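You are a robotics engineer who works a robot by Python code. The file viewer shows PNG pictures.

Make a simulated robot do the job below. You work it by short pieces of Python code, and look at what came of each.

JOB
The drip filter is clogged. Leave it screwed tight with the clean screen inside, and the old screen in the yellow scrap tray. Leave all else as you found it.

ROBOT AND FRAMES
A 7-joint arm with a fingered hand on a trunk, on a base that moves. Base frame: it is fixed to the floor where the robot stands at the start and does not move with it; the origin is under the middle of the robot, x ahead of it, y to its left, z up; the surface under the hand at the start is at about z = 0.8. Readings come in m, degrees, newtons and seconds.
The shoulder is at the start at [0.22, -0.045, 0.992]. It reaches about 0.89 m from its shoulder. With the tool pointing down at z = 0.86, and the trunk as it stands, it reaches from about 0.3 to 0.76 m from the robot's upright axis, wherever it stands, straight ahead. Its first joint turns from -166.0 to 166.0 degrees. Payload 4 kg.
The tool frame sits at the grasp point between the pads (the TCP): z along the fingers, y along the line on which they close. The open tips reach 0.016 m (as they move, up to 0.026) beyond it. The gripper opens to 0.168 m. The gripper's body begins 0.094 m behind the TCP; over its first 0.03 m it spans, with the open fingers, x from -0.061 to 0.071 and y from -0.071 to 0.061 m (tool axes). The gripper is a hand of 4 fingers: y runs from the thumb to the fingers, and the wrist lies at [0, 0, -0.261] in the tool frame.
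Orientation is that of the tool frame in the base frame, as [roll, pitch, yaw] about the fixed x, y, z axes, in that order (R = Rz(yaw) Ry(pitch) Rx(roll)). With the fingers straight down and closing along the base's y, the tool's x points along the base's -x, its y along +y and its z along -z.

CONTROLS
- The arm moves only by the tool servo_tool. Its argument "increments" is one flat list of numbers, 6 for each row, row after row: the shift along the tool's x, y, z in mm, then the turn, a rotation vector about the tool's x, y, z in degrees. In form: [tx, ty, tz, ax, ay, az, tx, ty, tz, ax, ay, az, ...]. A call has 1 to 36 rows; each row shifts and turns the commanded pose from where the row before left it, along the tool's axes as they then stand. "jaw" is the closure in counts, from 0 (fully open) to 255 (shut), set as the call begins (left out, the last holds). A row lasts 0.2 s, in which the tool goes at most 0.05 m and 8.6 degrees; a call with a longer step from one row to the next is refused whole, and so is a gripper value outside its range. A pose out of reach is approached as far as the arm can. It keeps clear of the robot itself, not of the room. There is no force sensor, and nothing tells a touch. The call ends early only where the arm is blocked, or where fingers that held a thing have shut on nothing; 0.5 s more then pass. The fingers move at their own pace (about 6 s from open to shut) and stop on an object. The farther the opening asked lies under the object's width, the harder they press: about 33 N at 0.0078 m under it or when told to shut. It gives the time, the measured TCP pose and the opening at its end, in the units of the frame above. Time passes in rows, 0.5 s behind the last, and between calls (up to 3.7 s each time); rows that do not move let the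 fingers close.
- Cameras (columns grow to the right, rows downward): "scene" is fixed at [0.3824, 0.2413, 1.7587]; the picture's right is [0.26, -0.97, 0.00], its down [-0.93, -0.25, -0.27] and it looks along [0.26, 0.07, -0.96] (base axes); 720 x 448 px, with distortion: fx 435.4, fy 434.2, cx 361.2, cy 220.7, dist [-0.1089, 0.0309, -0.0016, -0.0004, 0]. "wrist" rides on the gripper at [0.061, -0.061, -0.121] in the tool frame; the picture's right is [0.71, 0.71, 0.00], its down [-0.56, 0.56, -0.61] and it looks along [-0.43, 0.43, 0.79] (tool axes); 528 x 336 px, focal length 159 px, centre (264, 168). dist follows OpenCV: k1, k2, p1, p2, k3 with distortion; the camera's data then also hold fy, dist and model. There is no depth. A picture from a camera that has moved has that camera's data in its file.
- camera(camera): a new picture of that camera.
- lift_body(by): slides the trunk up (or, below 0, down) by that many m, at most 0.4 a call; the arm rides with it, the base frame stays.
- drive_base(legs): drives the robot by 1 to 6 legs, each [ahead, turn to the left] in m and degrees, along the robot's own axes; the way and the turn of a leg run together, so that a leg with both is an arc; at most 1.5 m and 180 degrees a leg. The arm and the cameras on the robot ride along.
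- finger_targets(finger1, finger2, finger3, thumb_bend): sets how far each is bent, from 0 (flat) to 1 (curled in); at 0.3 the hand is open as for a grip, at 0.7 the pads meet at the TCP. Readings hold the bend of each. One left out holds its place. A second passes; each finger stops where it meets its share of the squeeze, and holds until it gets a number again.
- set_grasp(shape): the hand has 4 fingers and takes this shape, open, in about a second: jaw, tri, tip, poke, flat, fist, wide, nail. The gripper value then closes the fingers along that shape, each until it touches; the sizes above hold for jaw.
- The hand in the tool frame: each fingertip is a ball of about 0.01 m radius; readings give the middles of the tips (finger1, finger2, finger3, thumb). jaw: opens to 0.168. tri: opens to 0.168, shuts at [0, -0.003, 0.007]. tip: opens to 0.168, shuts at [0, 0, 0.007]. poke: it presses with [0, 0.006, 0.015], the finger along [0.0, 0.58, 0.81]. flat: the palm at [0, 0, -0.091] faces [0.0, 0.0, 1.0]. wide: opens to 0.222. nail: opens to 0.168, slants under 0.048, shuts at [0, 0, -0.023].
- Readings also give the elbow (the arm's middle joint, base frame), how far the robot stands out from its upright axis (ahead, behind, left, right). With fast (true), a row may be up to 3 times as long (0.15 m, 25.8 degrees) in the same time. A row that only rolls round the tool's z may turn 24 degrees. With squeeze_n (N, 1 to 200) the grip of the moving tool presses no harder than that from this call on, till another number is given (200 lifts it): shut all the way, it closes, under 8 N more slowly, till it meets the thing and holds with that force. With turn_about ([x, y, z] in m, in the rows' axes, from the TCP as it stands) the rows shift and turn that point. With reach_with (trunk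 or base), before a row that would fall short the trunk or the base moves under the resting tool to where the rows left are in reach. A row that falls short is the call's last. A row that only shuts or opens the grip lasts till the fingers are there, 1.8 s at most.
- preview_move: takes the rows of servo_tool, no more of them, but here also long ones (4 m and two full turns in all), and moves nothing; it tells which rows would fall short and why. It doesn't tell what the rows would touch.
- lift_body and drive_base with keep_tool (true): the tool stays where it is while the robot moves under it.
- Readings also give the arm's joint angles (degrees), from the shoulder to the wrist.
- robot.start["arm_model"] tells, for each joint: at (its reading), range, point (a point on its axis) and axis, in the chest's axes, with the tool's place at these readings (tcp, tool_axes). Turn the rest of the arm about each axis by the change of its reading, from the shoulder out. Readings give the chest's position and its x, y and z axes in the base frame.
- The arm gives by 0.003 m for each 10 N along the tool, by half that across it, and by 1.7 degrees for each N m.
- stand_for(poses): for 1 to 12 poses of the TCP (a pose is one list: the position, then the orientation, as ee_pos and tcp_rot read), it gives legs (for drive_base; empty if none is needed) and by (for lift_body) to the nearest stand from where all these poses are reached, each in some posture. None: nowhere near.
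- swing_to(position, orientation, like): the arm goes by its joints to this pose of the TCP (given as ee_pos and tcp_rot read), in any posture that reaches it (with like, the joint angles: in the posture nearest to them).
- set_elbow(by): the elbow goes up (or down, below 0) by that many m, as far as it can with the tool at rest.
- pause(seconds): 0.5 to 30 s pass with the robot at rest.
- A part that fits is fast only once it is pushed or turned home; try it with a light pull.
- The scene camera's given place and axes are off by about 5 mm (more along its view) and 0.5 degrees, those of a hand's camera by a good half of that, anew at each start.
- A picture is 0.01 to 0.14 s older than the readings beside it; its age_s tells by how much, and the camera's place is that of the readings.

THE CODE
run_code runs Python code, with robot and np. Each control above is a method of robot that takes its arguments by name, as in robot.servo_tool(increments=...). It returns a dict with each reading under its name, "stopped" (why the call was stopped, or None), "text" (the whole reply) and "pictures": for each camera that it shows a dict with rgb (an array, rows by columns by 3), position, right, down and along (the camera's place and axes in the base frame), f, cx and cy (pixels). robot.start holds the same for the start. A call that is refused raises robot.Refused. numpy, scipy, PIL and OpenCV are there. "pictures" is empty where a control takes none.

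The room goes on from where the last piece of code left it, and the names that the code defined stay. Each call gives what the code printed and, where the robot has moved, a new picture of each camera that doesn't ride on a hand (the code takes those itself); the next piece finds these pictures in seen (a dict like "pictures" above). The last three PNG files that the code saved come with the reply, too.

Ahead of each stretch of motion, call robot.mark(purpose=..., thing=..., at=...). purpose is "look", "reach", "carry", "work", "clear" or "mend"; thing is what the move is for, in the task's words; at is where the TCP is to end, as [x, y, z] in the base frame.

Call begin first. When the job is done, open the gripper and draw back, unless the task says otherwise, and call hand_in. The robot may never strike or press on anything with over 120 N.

Request:
begin()

```text
The code runs in /workdir/runs/start0.
time_s: 0.0
ee_pos: [0.4587, 0.0448, 1.1116]
tcp_rot: [180.0, 0.0, -180.0]
grip_width: 0.168
shape: jaw
bend: [0.3, 0.3, 0.3, 0.3]
fingertips: [[0.0932, 0.0002, 0.0063], [0.0001, 0.0938, 0.0067], [-0.0926, -0.0001, 0.0075], [-0.0001, -0.0934, 0.0067]]
joint angles: [15.8, -22.0, -8.6, 98.6, -58.3, 90.0, -25.5]
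elbow: [0.2164, -0.0479, 1.3351]
trunk travel left (down, up): [-0.556, 0.034]
robot x, y, heading: [0.0017, -0.0013, -0.1]
stands out: [0.564, 0.255, 0.267, 0.267]
chest position: [0.0002, -0.0001, 1.0718]
chest axes: [[1.0, 0.0, 0.0], [0.0, 1.0, 0.0], [0.0, 0.0, 1.0]]
at 0 s; pictures: scene
```

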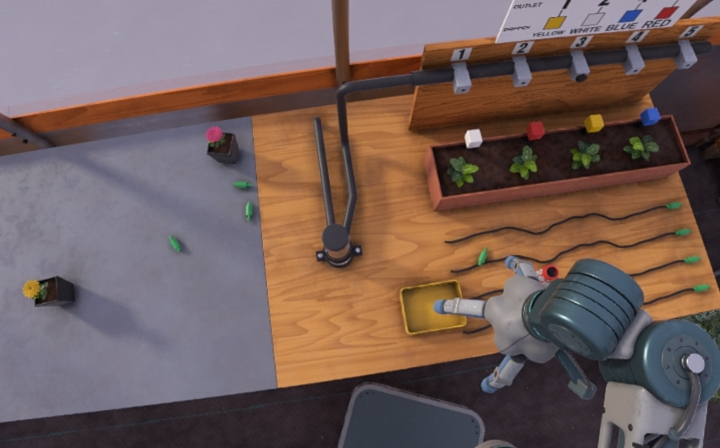

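```python
from PIL import Image
import cv2, json
print({k:v for k,v in robot.start.items() if k not in('pictures','text')})
s=robot.camera(camera='scene'); w=robot.camera(camera='wrist')
print(s['text']); print(w['text'])
S=s['pictures']['scene']; W=w['pictures']['wrist']
print({k:v for k,v in S.items() if k!='rgb'}); print({k:v for k,v in W.items() if k!='rgb'})
Image.fromarray(S['rgb']).resize((1440,896),Image.LANCZOS).save('s.png')
Image.fromarray(W['rgb']).resize((1584,1008),Image.LANCZOS).save('w.png')
Image.fromarray(S['rgb']).crop((290,190,590,350)).resize((1500,800),Image.LANCZOS).save('c.png')
```

```text
{'stopped': None, 'time_s': 0.0, 'ee_pos': [0.4587, 0.0448, 1.1116], 'tcp_rot': [180.0, 0.0, -180.0], 'grip_width': 0.168, 'shape': 'jaw', 'bend': [0.3, 0.3, 0.3, 0.3], 'fingertips': [[0.0932, 0.0002, 0.0063], [0.0001, 0.0938, 0.0067], [-0.0926, -0.0001, 0.0075], [-0.0001, -0.0934, 0.0067]], 'joint angles': [15.8, -22.0, -8.6, 98.6, -58.3, 90.0, -25.5], 'elbow': [0.2164, -0.0479, 1.3351], 'trunk travel left (down, up)': [-0.556, 0.034], 'robot x, y, heading': [0.0017, -0.0013, -0.1], 'stands out': [0.564, 0.255, 0.267, 0.267], 'chest position': [0.0002, -0.0001, 1.0718], 'chest axes': [[1.0, 0.0, 0.0], [0.0, 1.0, 0.0], [0.0, 0.0, 1.0]], 'arm_model': {'at': [15.76, -21.99, -8.56, 98.56, -58.31, 90.0, -25.46], 'range': [[-164.0, 164.0], [-135.0, 135.0], [-84.0, 118.0], [2.0, 147.0], [-84.0, 84.0], [-115.0, 115.0], [-172.0, 172.0]], 'point': [[0.06, 0.0, -0.1597], [0.2197, -0.0451, -0.0797], [0.2197, -0.0451, 0.0001], [0.2163, -0.0455, 0.2648], [0.4265, -0.0226, 0.3007], [0.4587, 0.045, 0.3007], [0.4587, 0.045, 0.2307]], 'axis': [[0.0, 0.0, -1.0], [0.0, 0.0, -1.0], [-0.1084, 0.9941, 0.0], [-0.1084, 0.9941, 0.0], [0.0, 0.0, -1.0], [-0.9029, 0.43, 0.0], [0.0, 0.0001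, -1.0]], 'slides': [False, False, False, False, False, False, False], 'tcp': [0.4587, 0.045, 0.04], 'tool_axes': [[-1.0, 0.0, 0.0], [0.0, 1.0, 0.0001], [0.0, 0.0001, -1.0]]}}
taken
taken
{'position': array([0.3824, 0.2413, 1.7587]), 'right': array([ 0.2616, -0.9652,  0.    ]), 'down': array([-0.9282, -0.2516, -0.274 ]), 'along': array([ 0.2645,  0.0717, -0.9617]), 'f': 435.4, 'cx': 361.2, 'cy': 220.7, 'fy': 434.2, 'dist': array([-0.1089,  0.0309, -0.0016, -0.0004,  0.    ]), 'model': 'radial', 'age_s': 0.034}
{'position': array([ 0.3978, -0.0165,  1.2327]), 'right': array([-0.7076,  0.7066,  0.0008]), 'down': array([0.558 , 0.5581, 0.6141]), 'along': array([ 0.4335,  0.4349, -0.7892]), 'f': 159.2, 'cx': 264.0, 'cy': 168.0, 'age_s': 0.026}
at 0 s; pictures: s.png, w.png, c.png
```

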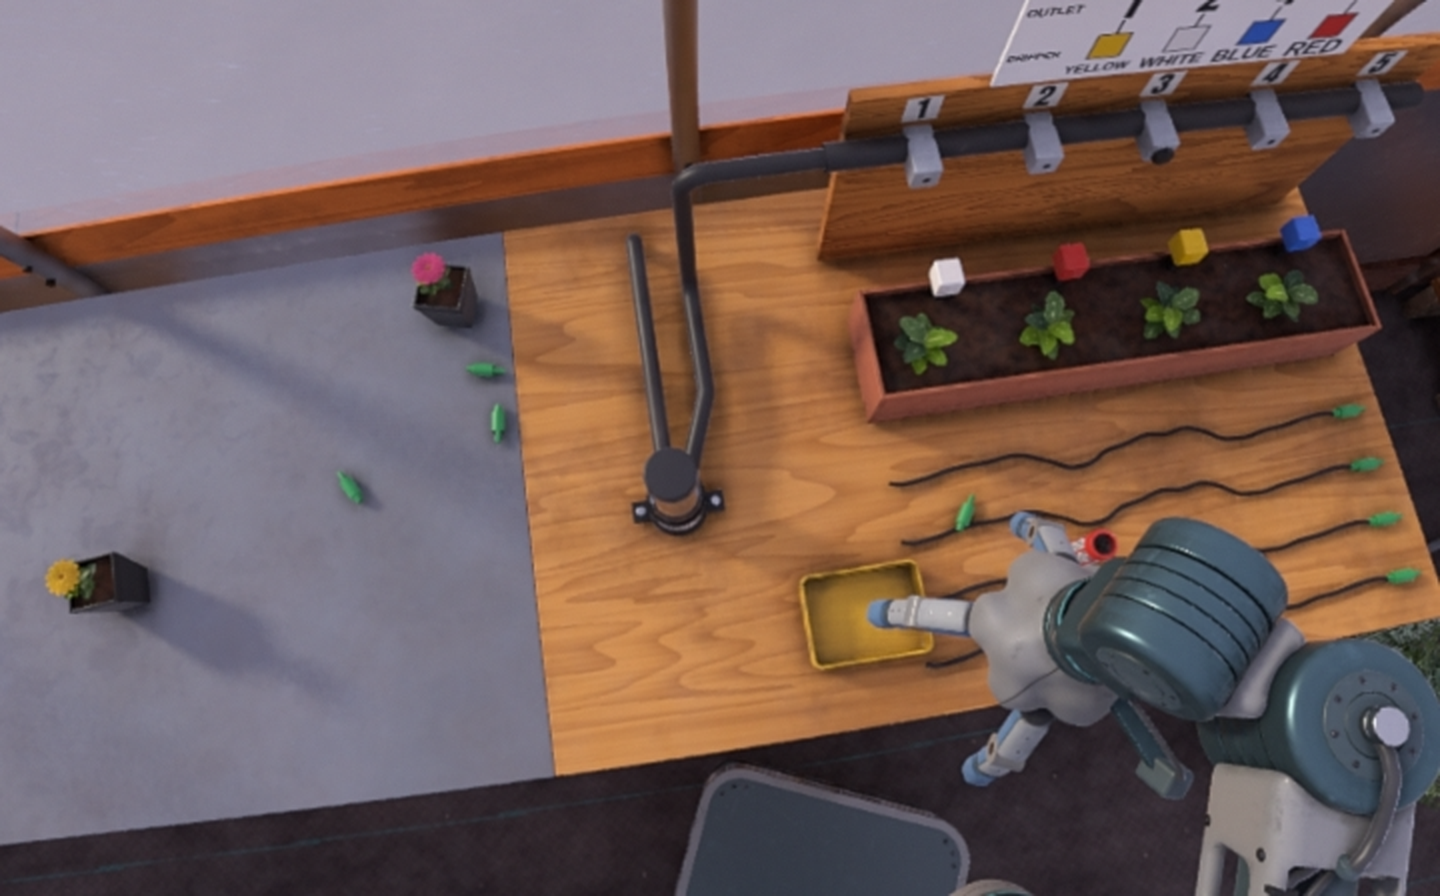

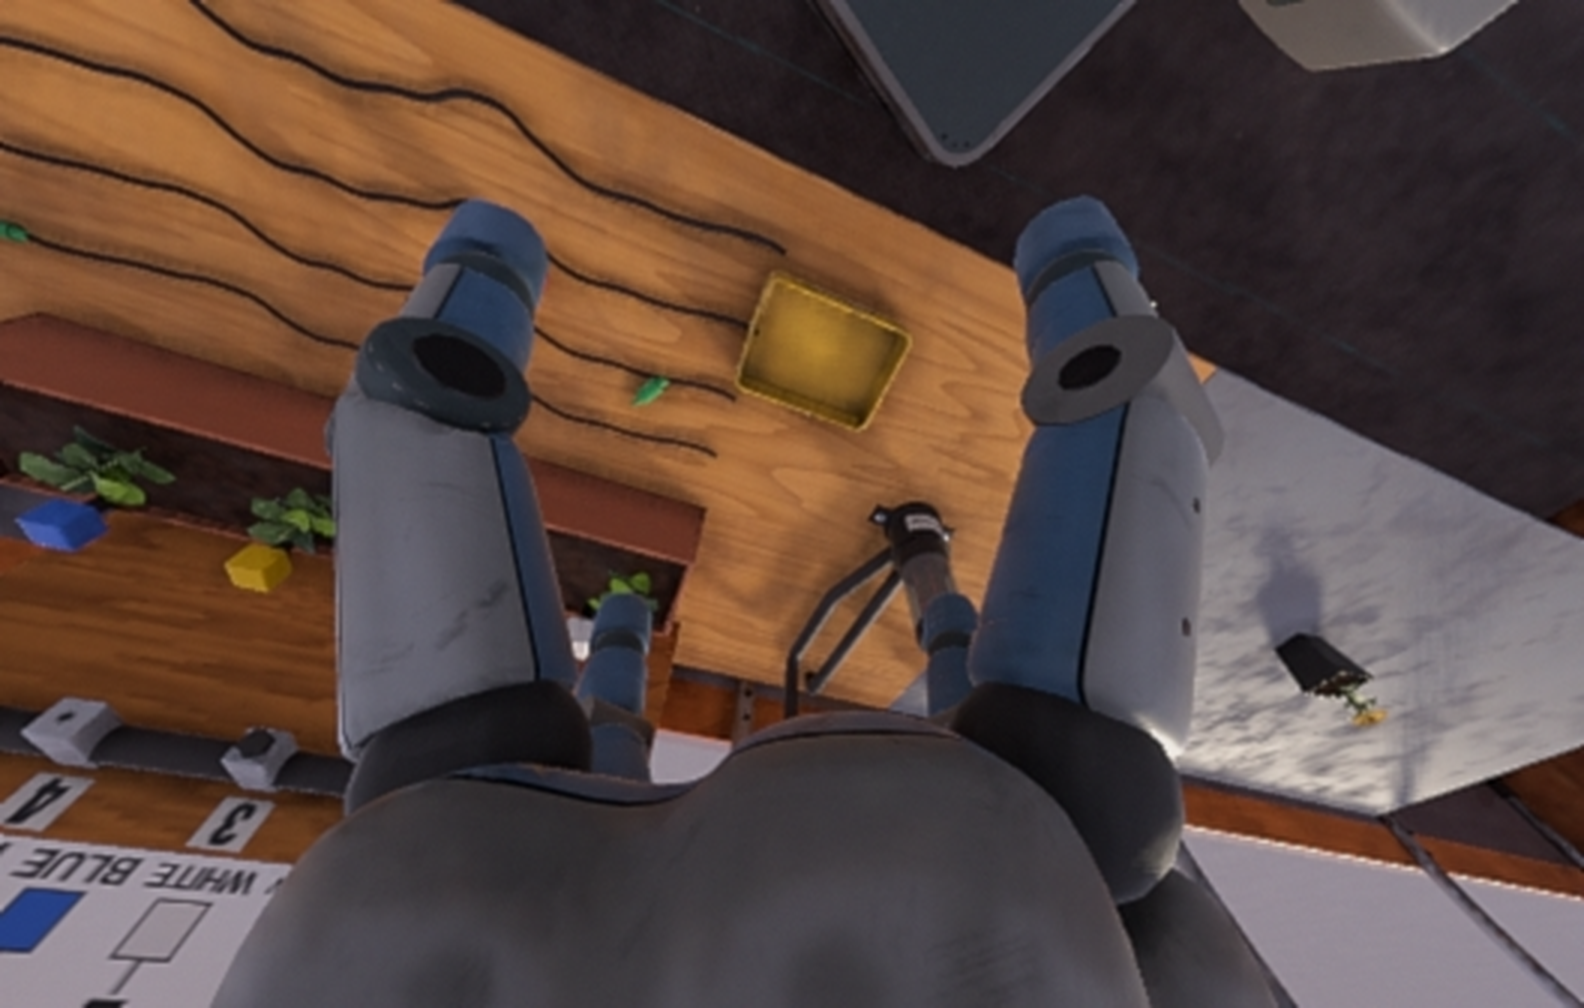

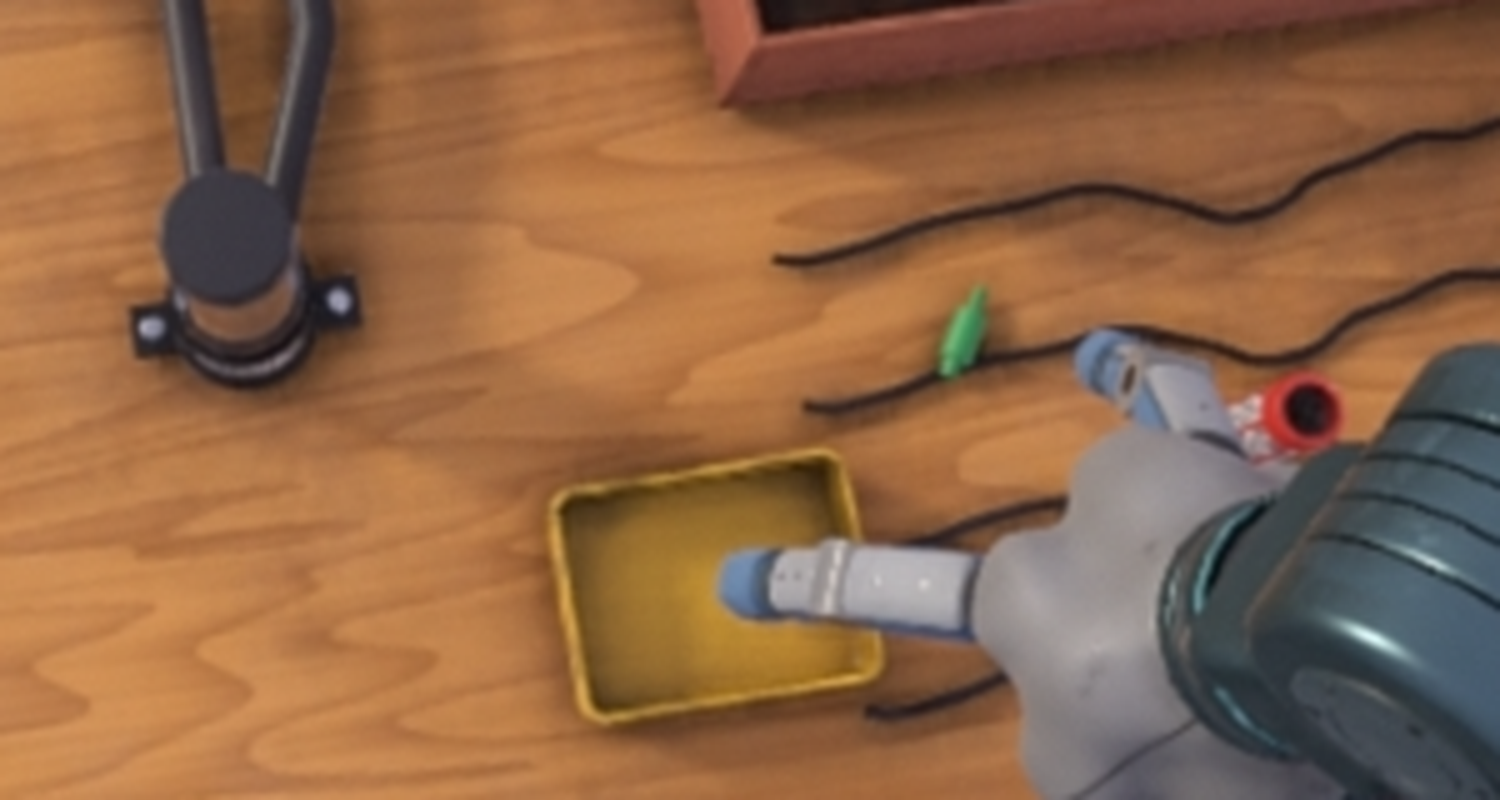

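```python
from scipy.spatial.transform import Rotation as Rot
def ray(C,u,v):
    if 'dist' in C and C['dist'] is not None:
        K=np.array([[C['f'],0,C['cx']],[0,C.get('fy',C['f']),C['cy']],[0,0,1]])
        p=cv2.undistortPoints(np.array([[[u,v]]],float),K,np.array(C['dist']))[0,0]
    else: p=np.array([(u-C['cx'])/C['f'],(v-C['cy'])/C['f']])
    d=p[0]*np.array(C['right'])+p[1]*np.array(C['down'])+np.array(C['along'])
    return np.array(C['position']),d/np.linalg.norm(d)
def onz(C,u,v,z):
    o,d=ray(C,u,v); return o+d*(z-o[2])/d[2]
def proj(C,P):
    P=np.atleast_2d(P)-np.array(C['position'])
    X=np.stack([P@C['right'],P@C['down'],P@C['along']],1)
    K=np.array([[C['f'],0,C['cx']],[0,C.get('fy',C['f']),C['cy']],[0,0,1]])
    d=np.array(C['dist']) if 'dist' in C else np.zeros(5)
    return cv2.projectPoints(X,np.zeros(3),np.zeros(3),K,d)[0][:,0]
def tri(*obs):
    A=np.zeros((3,3));b=np.zeros(3);R=[]
    for C,u,v in obs:
        o,d=ray(C,u,v);M=np.eye(3)-np.outer(d,d);A+=M;b+=M@o;R.append((o,M))
    p=np.linalg.solve(A,b);return p,[np.linalg.norm(M@(p-o)) for o,M in R]
def crop(C,box,k,name,grid=10,gamma=1):
    from PIL import ImageDraw
    rgb=C['rgb'] if isinstance(C,dict) else C
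    if gamma!=1: rgb=(255*(rgb/255.)**gamma).astype(np.uint8)
    im=Image.fromarray(rgb).crop(box).resize(((box[2]-box[0])*k,(box[3]-box[1])*k),Image.BICUBIC)
    d=ImageDraw.Draw(im)
    if grid:
        for u in range(-(-box[0]//grid)*grid,box[2],grid):
            x=(u-box[0]+.5)*k; d.line([x,0,x,8],fill=(0,255,255)); d.text((x+2,8),str(u),fill=(0,255,255))
        for v in range(-(-box[1]//grid)*grid,box[3],grid):
            y=(v-box[1]+.5)*k; d.line([0,y,8,y],fill=(0,255,255)); d.text((10,y-4),str(v),fill=(0,255,255))
        for u in range(-(-box[0]//grid)*grid,box[2],grid):
            for v in range(-(-box[1]//grid)*grid,box[3],grid):
                x=(u-box[0]+.5)*k;y=(v-box[1]+.5)*k; d.ellipse([x-1,y-1,x+1,y+1],fill=(0,255,255))
    im.save(name); return im
S0,W0=S,W
crop(S,(305,210,375,280),14,'a.png',gamma=.7)
crop(W,(275,155,345,225),14,'b.png',gamma=.7)
crop(S,(520,250,575,300),16,'c.png')
```

```text
at 0 s; pictures: a.png, b.png, c.png
```

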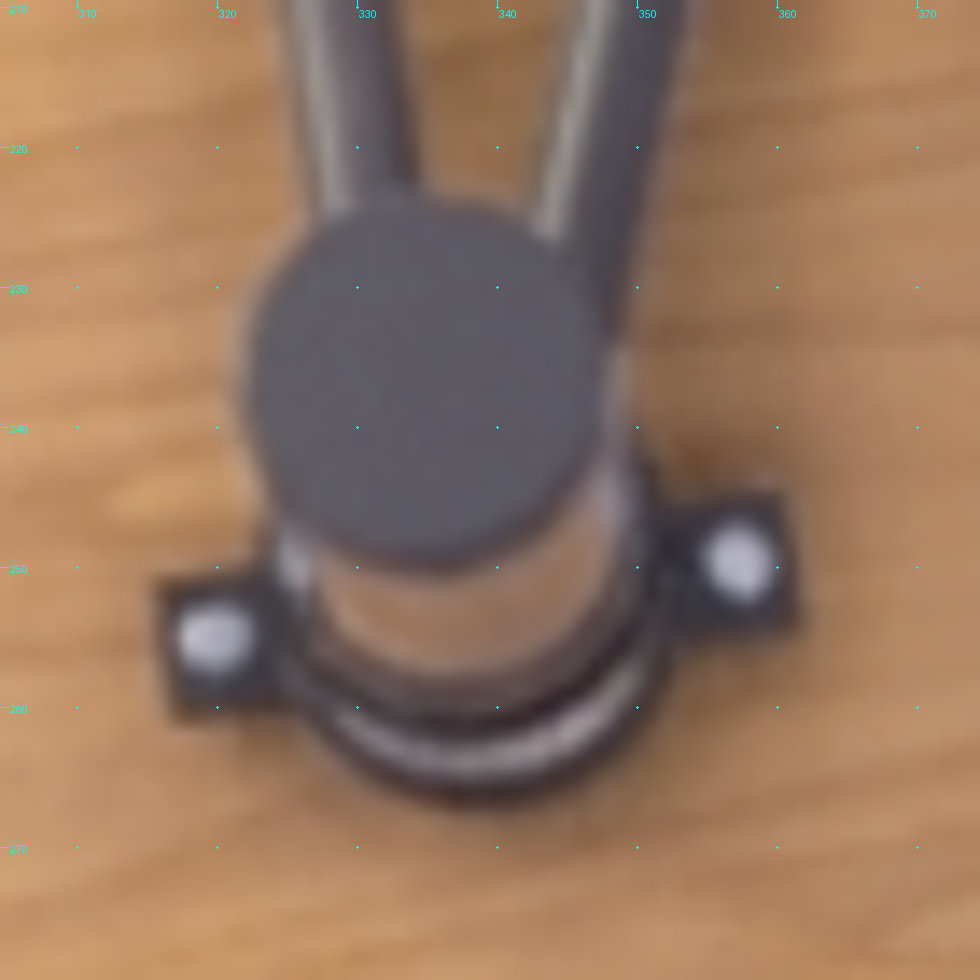

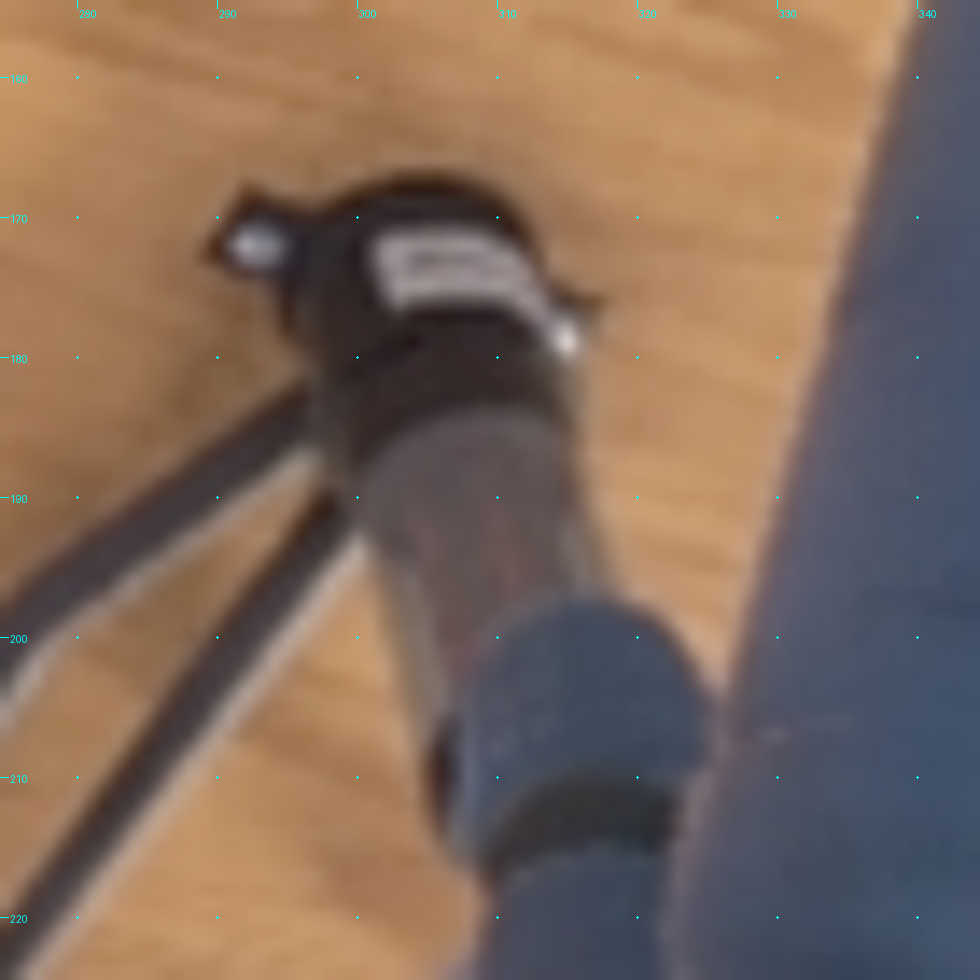

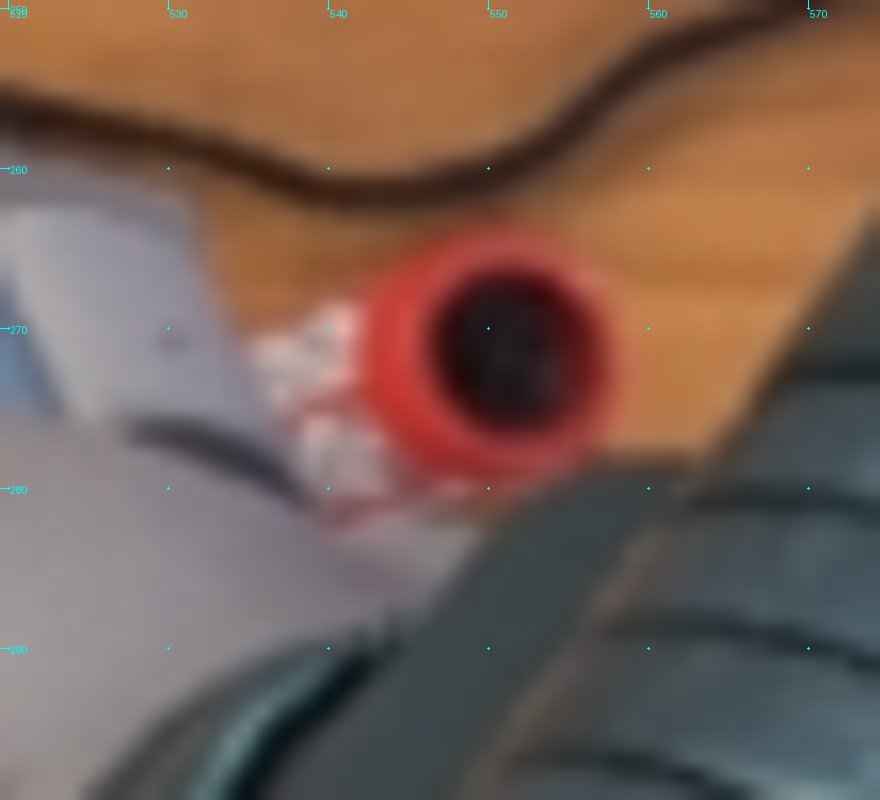

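```python
np.set_printoptions(precision=4,suppress=True)
print('boltR',tri((S,357.2,249.6),(W,292.9,172)))
print('boltL',tri((S,319.8,254.9),(W,314.8,178.7)))
# cord ends
print(tri((S,445.5,242),(W,238,151.3)))
print(tri((S,451,271.5),(W,245,132.5)))
print(tri((S,463.5,332.5),(W,261,83)))
# tray corners
for a,b in [((400.5,289),(288,143)),((457.5,280.5),(246,128.5)),((466.5,325),(259,90)),((408,334.5),(303.5,111))]:
    print('tray',tri((S,*a),(W,*b)))
for z in (.8,.85,.9,.93,.95,.97):
    print(z,'top',onz(S,334.7,236.3,z),'dia',np.linalg.norm(onz(S,322,236.3,z)-onz(S,347.5,236.3,z)),'red',onz(S,551.6,271.3,z),np.linalg.norm(onz(S,551.6,264,z)-onz(S,551.6,278.6,z)))
for p in [(277,388),(252,116),(718,310),(500,354)]: print(onz(S,*p,.8))
```

```text
boltR (array([0.5764, 0.3039, 0.803 ]), [np.float64(0.0013463166760091822), np.float64(0.0013463166760089714)])
boltL (array([0.5405, 0.381 , 0.8066]), [np.float64(0.0029278190082953483), np.float64(0.0029278190082949623)])
(array([0.6468, 0.1154, 0.8003]), [np.float64(0.0006036331108254616), np.float64(0.000603633110825464)])
(array([0.5835, 0.089 , 0.7986]), [np.float64(0.0013044720487273142), np.float64(0.001304472048727477)])
(array([0.4589, 0.032 , 0.7917]), [np.float64(0.0023399705400820375), np.float64(0.002339970540082025)])
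tray (array([0.5104, 0.1906, 0.8277]), [np.float64(0.0031822550950083082), np.float64(0.0031822550950083564)])
tray (array([0.5612, 0.076 , 0.8273]), [np.float64(0.001989035770083592), np.float64(0.0019890357700834958)])
tray (array([0.4715, 0.0356, 0.8191]), [np.float64(0.004548141818386874), np.float64(0.00454814181838694)])
tray (array([0.4233, 0.151 , 0.821 ]), [np.float64(0.001801956585717863), np.float64(0.0018019565857177768)])
0.8 top [0.5947 0.3611 0.8   ] dia 0.05787414602680535 red [ 0.6432 -0.135   0.8   ] 0.03367995022727686
0.85 top [0.5837 0.3549 0.85  ] dia 0.054855780217542505 red [ 0.6296 -0.1154  0.85  ] 0.03192340750133154
0.9 top [0.5726 0.3486 0.9   ] dia 0.051837414408279686 red [ 0.616  -0.0958  0.9   ] 0.030166864775386222
0.93 top [0.566  0.3449 0.93  ] dia 0.05002639492272202 red [ 0.6079 -0.084   0.93  ] 0.02911293913981891
0.95 top [0.5615 0.3424 0.95  ] dia 0.04881904859901685 red [ 0.6024 -0.0761  0.95  ] 0.028410322049440797
0.97 top [0.5571 0.3399 0.97  ] dia 0.047611702275311724 red [ 0.597  -0.0683  0.97  ] 0.027707704959062582
[0.2455 0.3876 0.8   ]
[0.8371 0.6463 0.8   ]
[ 0.6529 -0.5419  0.8   ]
[ 0.4355 -0.0535  0.8   ]
at 0 s; pictures: none, as the robot has not moved
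```

```python
def Rdown(yaw): return Rot.from_euler('xyz',[180,0,yaw],degrees=True)
cmd={'p':np.array([0.4587,0.045,1.1118]),'yaw':-180.0}   # yaw unwrapped, + is anticlockwise from above
last=robot.start
def rows_for(pts,p0=None,y0=None):
    p=np.array(cmd['p'] if p0 is None else p0,float); y=cmd['yaw'] if y0 is None else y0; out=[]
    for q,yy in pts:
        d=Rdown(y).inv().apply(np.array(q)-p)*1000
        out+= [float(d[0]),float(d[1]),float(d[2]),0.,0.,float(-(yy-y))]; p=np.array(q,float); y=yy
    return out
def show(r):
    print({k:r.get(k) for k in ('stopped','time_s','ee_pos','tcp_rot','grip_width','bend','joint angles','chest position')})
    print('  tips',r.get('fingertips'))
    print('  cmd',cmd['p'],round(cmd['yaw'],1),'err mm',(np.array(r['ee_pos'])-cmd['p'])*1000,'yaw err',round((r['tcp_rot'][2]-cmd['yaw']+180)%360-180,2))
F=np.array([0.559,0.342])
for dy in (-120,-150,-170):
    pts=[([*F,1.03],-180+dy),([*F,.93],-180+dy)]+[([*F,.93],-180+dy+k*30) for k in range(1,13)]
    print(dy,robot.preview_move(increments=rows_for(pts))['text'])
r=robot.preview_move(increments=rows_for([([*F,1.10],-180-140)]));print(r)
```

```text
-120 would fall short: row 13, 14 (row 13: joint 5, 7 at its end (1 is at the shoulder); short by 0.001 m and 7.0 degrees; another posture of the arm reaches the last pose; with reach_with the robot looks for a place from which the rows are in reach)
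fingertips at the last pose, as now bent (base frame): [[0.606, 0.423, 0.923], [0.64, 0.296, 0.923], [0.513, 0.262, 0.923], [0.479, 0.389, 0.923]]
-150 would fall short: row 14 (row 14: joint 5, 7 at its end (1 is at the shoulder); short by 0.001 m and 7.0 degrees; another posture of the arm reaches the last pose; with reach_with the robot looks for a place from which the rows are in reach)
fingertips at the last pose, as now bent (base frame): [[0.64, 0.389, 0.923], [0.606, 0.262, 0.923], [0.479, 0.296, 0.923], [0.513, 0.423, 0.923]]
-170 every row is in reach
fingertips at the last pose, as now bent (base frame): [[0.651, 0.358, 0.923], [0.575, 0.25, 0.923], [0.467, 0.326, 0.923], [0.543, 0.434, 0.923]]
{'stopped': None, 'text': 'every row is in reach\nfingertips at the last pose, as now bent (base frame): [[0.63, 0.402, 1.093], [0.619, 0.271, 1.093], [0.488, 0.282, 1.093], [0.499, 0.413, 1.093]]', 'every row is in reach': '', 'fingertips at the last pose, as now bent (base frame)': [[0.63, 0.402, 1.093], [0.619, 0.271, 1.093], [0.488, 0.282, 1.093], [0.499, 0.413, 1.093]], 'pictures': {}}
at 0 s; pictures: scene
```

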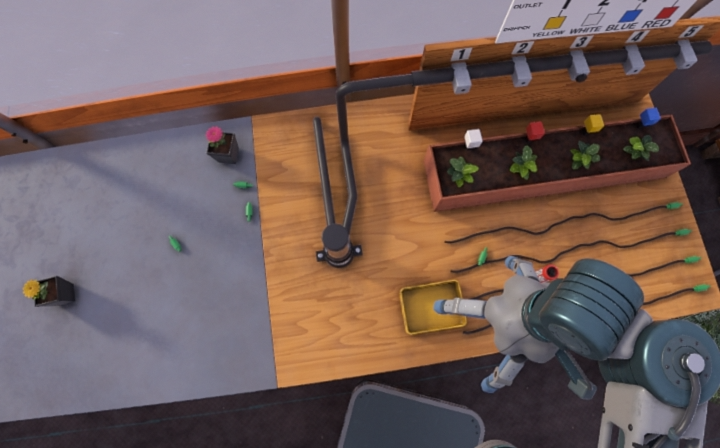

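```python
pts=[([*F,1.03],-300),([*F,.93],-300)]+[([*F,.93],-300-k*20) for k in range(1,13)]
print(robot.preview_move(increments=rows_for(pts))['text'])
AM=robot.start['arm_model']
def fk(q,chest=(0.0002,-0.0001,1.0718)):
    T=np.eye(4);pts=[]
    for i in range(7):
        R=Rot.from_rotvec(np.array(AM['axis'][i])/np.linalg.norm(AM['axis'][i])*np.radians(q[i]-AM['at'][i])).as_matrix()
        p=np.array(AM['point'][i]);M=np.eye(4);M[:3,:3]=R;M[:3,3]=p-R@p
        pts.append((T@np.r_[p,1])[:3]+chest);T=T@M
    return (T@np.r_[AM['tcp'],1])[:3]+chest,T[:3,:3]@np.array(AM['tool_axes']).T,pts
print(onz(S,357.2,249.6,.806),onz(S,319.8,254.9,.806))
```

```text
would fall short: row 12, 13, 14 (row 12: joint 5, 7 at its end (1 is at the shoulder); short by 0.001 m and 6.0 degrees; another posture of the arm reaches the last pose; with reach_with the robot looks for a place from which the rows are in reach)
fingertips at the last pose, as now bent (base frame): [[0.466, 0.342, 0.923], [0.559, 0.435, 0.923], [0.652, 0.342, 0.923], [0.559, 0.249, 0.923]]
[0.5771 0.3033 0.806 ] [0.5435 0.3806 0.806 ]
at 0 s; pictures: scene
```

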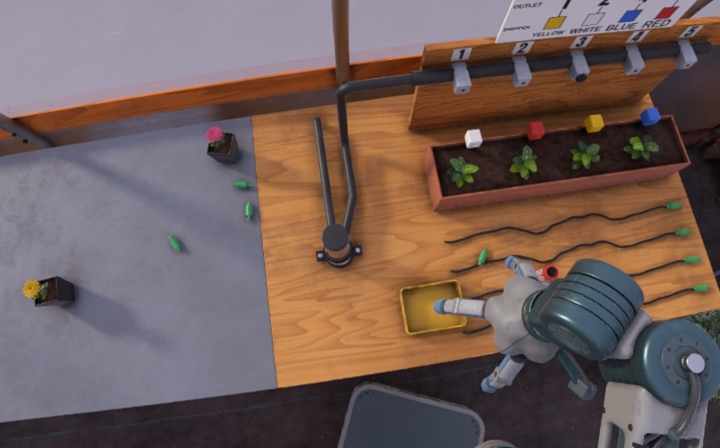

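```python
log=[]
def run(pts,quiet=False,**kw):
    global last
    for i in range(0,len(pts),36):
        ch=pts[i:i+36]
        r=robot.servo_tool(increments=rows_for(ch),**kw)
        cmd['p']=np.array(ch[-1][0],float);cmd['yaw']=ch[-1][1];last=r
        log.append((cmd['p'].copy(),cmd['yaw'],r))
        if r['stopped']: print('STOPPED',r['text']);break
    if not quiet: show(r)
    return r
def line(p,yaw=None,step=.03,dstep=8.4,n=None,p0=None,y0=None):
    a=np.array(cmd['p'] if p0 is None else p0,float);ya=cmd['yaw'] if y0 is None else y0
    yaw=ya if yaw is None else yaw;p=np.array(p,float)
    n=n or max(1,int(np.ceil(max(np.linalg.norm(p-a)/step,abs(yaw-ya)/dstep)-1e-9)))
    return [(a+(p-a)*k/n,ya+(yaw-ya)*k/n) for k in range(1,n+1)]
def pics(k=3):
    global S,W
    S=robot.camera(camera='scene')['pictures']['scene'];W=robot.camera(camera='wrist')['pictures']['wrist']
    Image.fromarray(W['rgb']).resize((528*k,336*k),Image.BICUBIC).save('w.png')
    return S,W
def jaw(w): return int(round(255*(1-w/.168)))
F=np.array([0.560,0.342])
robot.mark(purpose='reach',thing='drip filter bowl',at=[*F,0.935])
path=line([*F,1.0],-470,n=35)
# keep height till near the filter
path=[(np.r_[p[:2],1.1118-(1.1118-1.0)*((k+1)/35)**1.6],y) for k,(p,y) in enumerate(path)]
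r=run(path[:14],jaw=jaw(.12))
print(r['text'],r['pictures'].keys())
S1,W1=pics()
crop(S,(500,245,580,310),14,'c.png')
```

```text
{'stopped': None, 'time_s': 3.4, 'ee_pos': [0.4991, 0.1649, 1.0853], 'tcp_rot': [179.9, -0.1, 63.8], 'grip_width': 0.1199, 'bend': [0.42, 0.42, 0.42, 0.41], 'joint angles': [-27.3, 10.4, -4.4, 99.5, 0.0, 84.9, 43.1], 'chest position': [0.0002, -0.0001, 1.072]}
  tips [[0.0685, -0.0002, 0.0074], [-0.0002, 0.0688, 0.0068], [-0.0688, -0.0001, 0.007], [0.0, -0.0697, 0.007]]
  cmd [0.4992 0.1638 1.086 ] -296.0 err mm [-0.12   1.1   -0.693] yaw err -0.2
time_s: 3.4
ee_pos: [0.4991, 0.1649, 1.0853]
tcp_rot: [179.9, -0.1, 63.8]
grip_width: 0.1199
shape: jaw
bend: [0.42, 0.42, 0.42, 0.41]
fingertips: [[0.0685, -0.0002, 0.0074], [-0.0002, 0.0688, 0.0068], [-0.0688, -0.0001, 0.007], [0.0, -0.0697, 0.007]]
joint angles: [-27.3, 10.4, -4.4, 99.5, 0.0, 84.9, 43.1]
elbow: [0.2227, 0.0819, 1.3367]
joints allow a turn about the tool's z of: [140.0, -230.0]
trunk travel left (down, up): [-0.556, 0.034]
robot x, y, heading: [0.0017, -0.0013, -0.1]
stands out: [0.589, 0.255, 0.274, 0.267]
chest position: [0.0002, -0.0001, 1.072]
chest axes: [[1.0, 0.0, 0.0], [0.0, 1.0, 0.0], [0.0, 0.0, 1.0]] dict_keys([])
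at 3 s; pictures: scene, w.png, c.png
```

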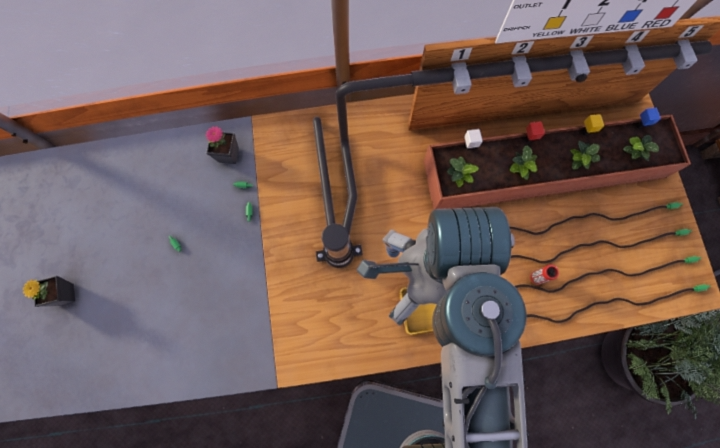

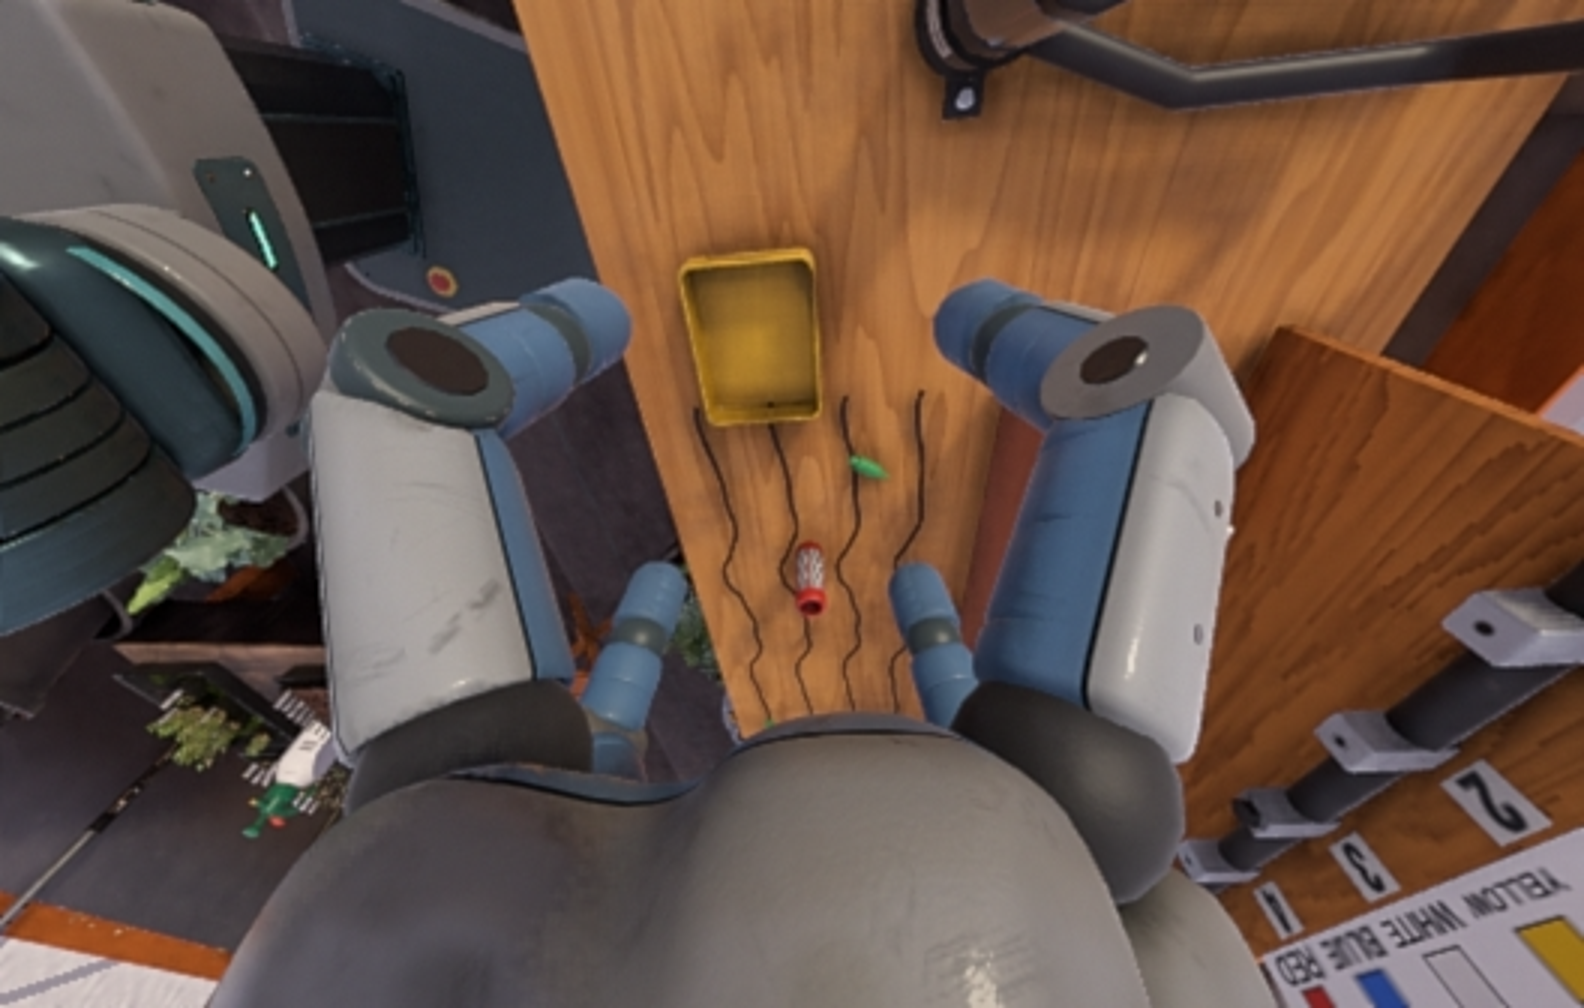

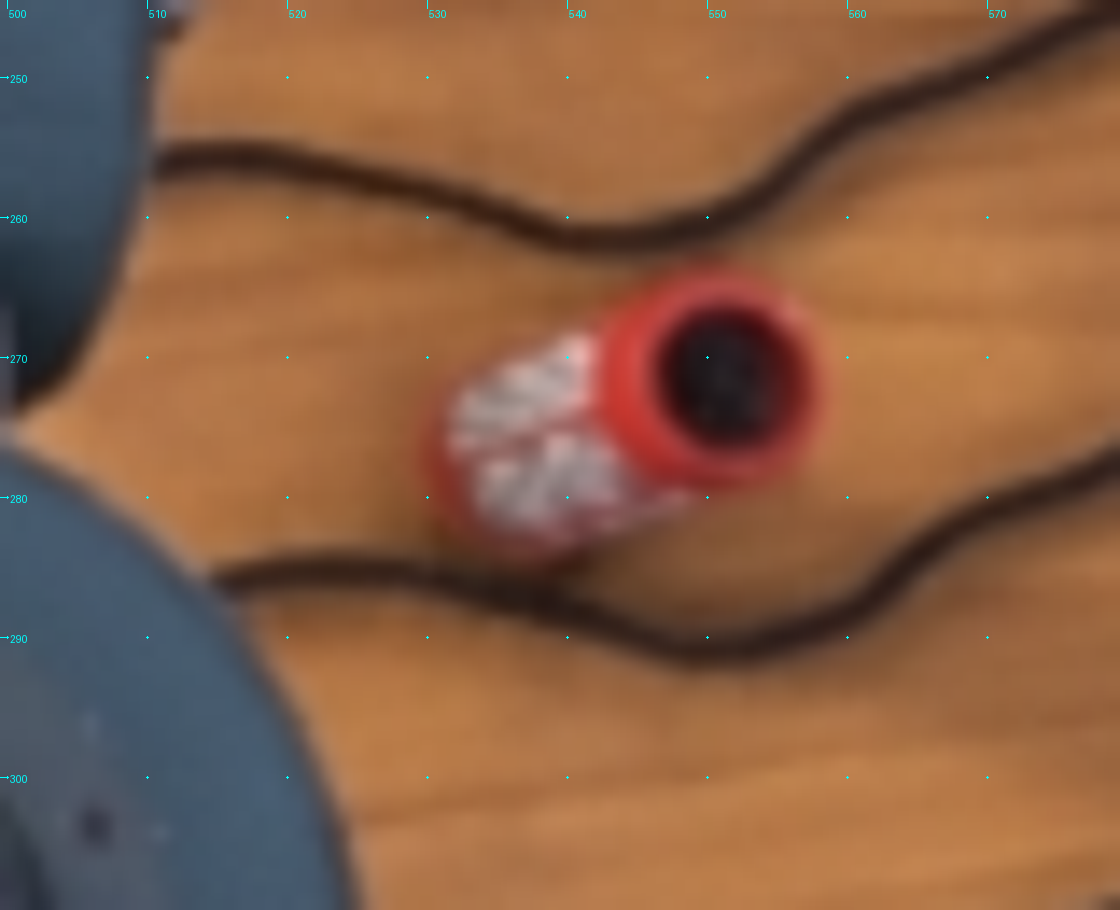

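```python
print('clean top',tri((S1,551.4,271.3),(W1,270.2,201.5)),'base',onz(S1,536.2,277.7,.8))
print('boltR',tri((S1,357.2,249.6),(W1,321.3,32.6)),tri((W0,292.9,172),(W1,321.3,32.6)))
pv=robot.preview_move(increments=rows_for(path[14:]+[([*F,.93],-470)]));print(pv['text'])
if pv['text'].startswith('every'):
    r=run(path[14:],jaw=jaw(.085));print(r['text'])
    S2,W2=pics()
```

```text
clean top (array([ 0.614 , -0.1004,  0.8891]), [np.float64(0.004867332036006269), np.float64(0.004867332036006363)]) base [ 0.6197 -0.1024  0.8   ]
boltR (array([0.5952, 0.3108, 0.7083]), [np.float64(0.002106043089844094), np.float64(0.002106043089844188)]) (array([0.5696, 0.2978, 0.8116]), [np.float64(0.0017703750504732153), np.float64(0.0017703750504732014)])
every row is in reach
fingertips at the last pose, as now bent (base frame): [[0.537, 0.277, 0.923], [0.496, 0.366, 0.923], [0.584, 0.407, 0.923], [0.625, 0.318, 0.923]]
{'stopped': None, 'time_s': 8.3, 'ee_pos': [0.5602, 0.3435, 0.9986], 'tcp_rot': [-179.9, 0.2, -110.2], 'grip_width': 0.0849, 'bend': [0.5, 0.5, 0.5, 0.5], 'joint angles': [-64.8, 32.9, 47.2, 42.5, 60.1, 90.1, 172.0], 'chest position': [-0.0006, 0.0004, 1.0705]}
  tips [[0.0521, 0.0, 0.0073], [0.0001, 0.0517, 0.0061], [-0.0518, -0.0001, 0.0069], [0.0009, -0.0517, 0.0065]]
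  cmd [0.56  0.342 1.   ] -470.0 err mm [ 0.2  1.5 -1.4] yaw err -0.2
time_s: 8.3
ee_pos: [0.5602, 0.3435, 0.9986]
tcp_rot: [-179.9, 0.2, -110.2]
grip_width: 0.0849
shape: jaw
bend: [0.5, 0.5, 0.5, 0.5]
fingertips: [[0.0521, 0.0, 0.0073], [0.0001, 0.0517, 0.0061], [-0.0518, -0.0001, 0.0069], [0.0009, -0.0517, 0.0065]]
joint angles: [-64.8, 32.9, 47.2, 42.5, 60.1, 90.1, 172.0]
elbow: [0.3161, 0.2647, 1.2229]
joints allow a turn about the tool's z of: [10.0, -360.0]
trunk travel left (down, up): [-0.556, 0.034]
robot x, y, heading: [0.0017, -0.0013, -0.1]
stands out: [0.649, 0.255, 0.431, 0.267]
chest position: [-0.0006, 0.0004, 1.0705]
chest axes: [[1.0, 0.0, 0.0003], [0.0, 1.0, -0.0002], [-0.0003, 0.0002, 1.0]]
at 8 s; pictures: scene, w.png
```

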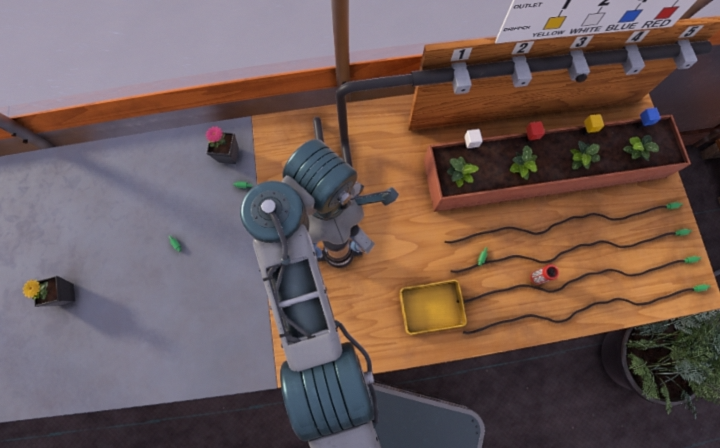

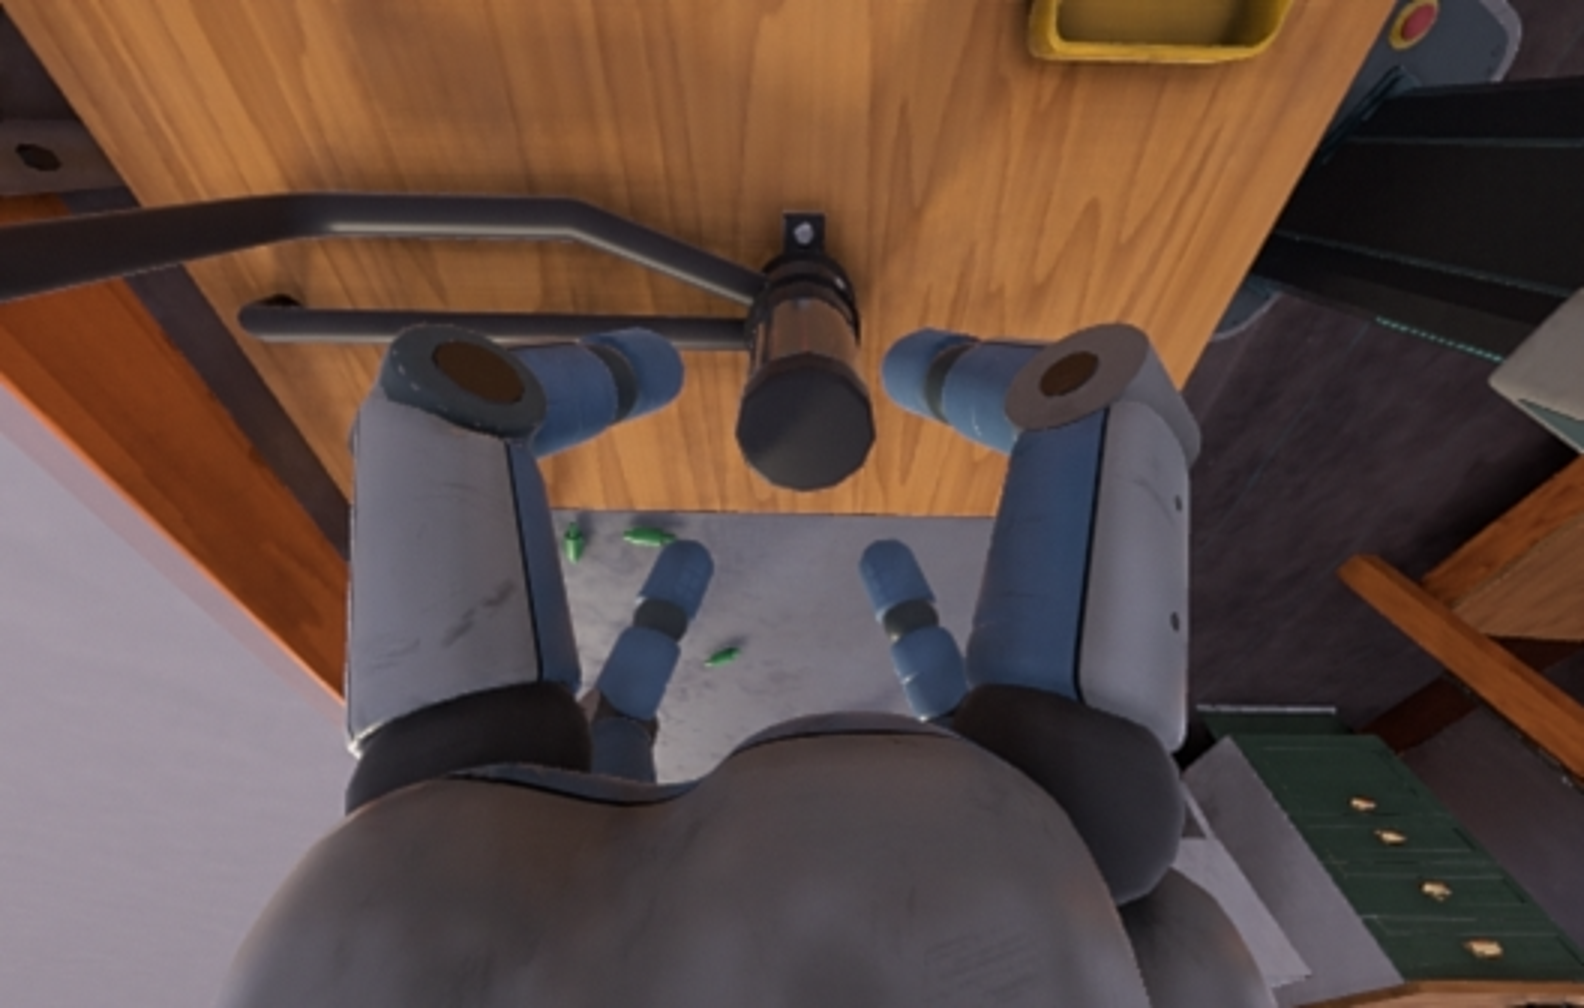

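```python
crop(W,(230,60,310,170),10,'a.png',gamma=.55)
print({k:v for k,v in W.items() if k!='rgb'})
def tips_world(r):
    R=Rot.from_euler('xyz',r['tcp_rot'],degrees=True);return np.array(r['ee_pos'])+R.apply(r['fingertips'])
print(proj(W,tips_world(last)))
crop(W,(195,100,335,215),8,'b.png',gamma=.7)
print('top',tri((S1,334.7,236.3),(W2,268.2,142.3)))
print('bolt',tri((S1,357.2,249.6),(W2,267.6,77.2)),tri((W0,292.9,172),(W1,321.3,32.6),(W2,267.6,77.2)))
for z in (.94,.95,.96,.97): print(z,onz(W,268.2,142.3,z),np.linalg.norm(onz(W,245,142.3,z)-onz(W,291.3,142.3,z)))
```

```text
{'position': array([0.5951, 0.2639, 1.1196]), 'right': array([-0.9072, -0.4207, -0.0052]), 'down': array([-0.3347,  0.714 ,  0.6149]), 'along': array([-0.255 ,  0.5596, -0.7886]), 'f': 159.2, 'cx': 264.0, 'cy': 168.0, 'age_s': 0.02}
[[307.0641 120.5147]
 [295.9992 185.3988]
 [229.8336 184.8011]
 [219.0237 120.2903]]
top (array([0.557 , 0.3394, 0.967 ]), [np.float64(0.0011217710072845494), np.float64(0.0011217710072847263)])
bolt (array([0.5733, 0.3016, 0.824 ]), [np.float64(0.0006136167247843265), np.float64(0.0006136167247844399)]) (array([0.5714, 0.3009, 0.807 ]), [np.float64(0.001829465954977899), np.float64(0.00304737601394124), np.float64(0.002212385422918221)])
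0.94 [0.5496 0.3515 0.94  ] 0.0588137397717668
0.95 [0.5521 0.3466 0.95  ] 0.05553903265752584
0.96 [0.5547 0.3418 0.96  ] 0.05226432554328496
0.97 [0.5572 0.3369 0.97  ] 0.04898961842904403
at 8 s; pictures: a.png, b.png
```

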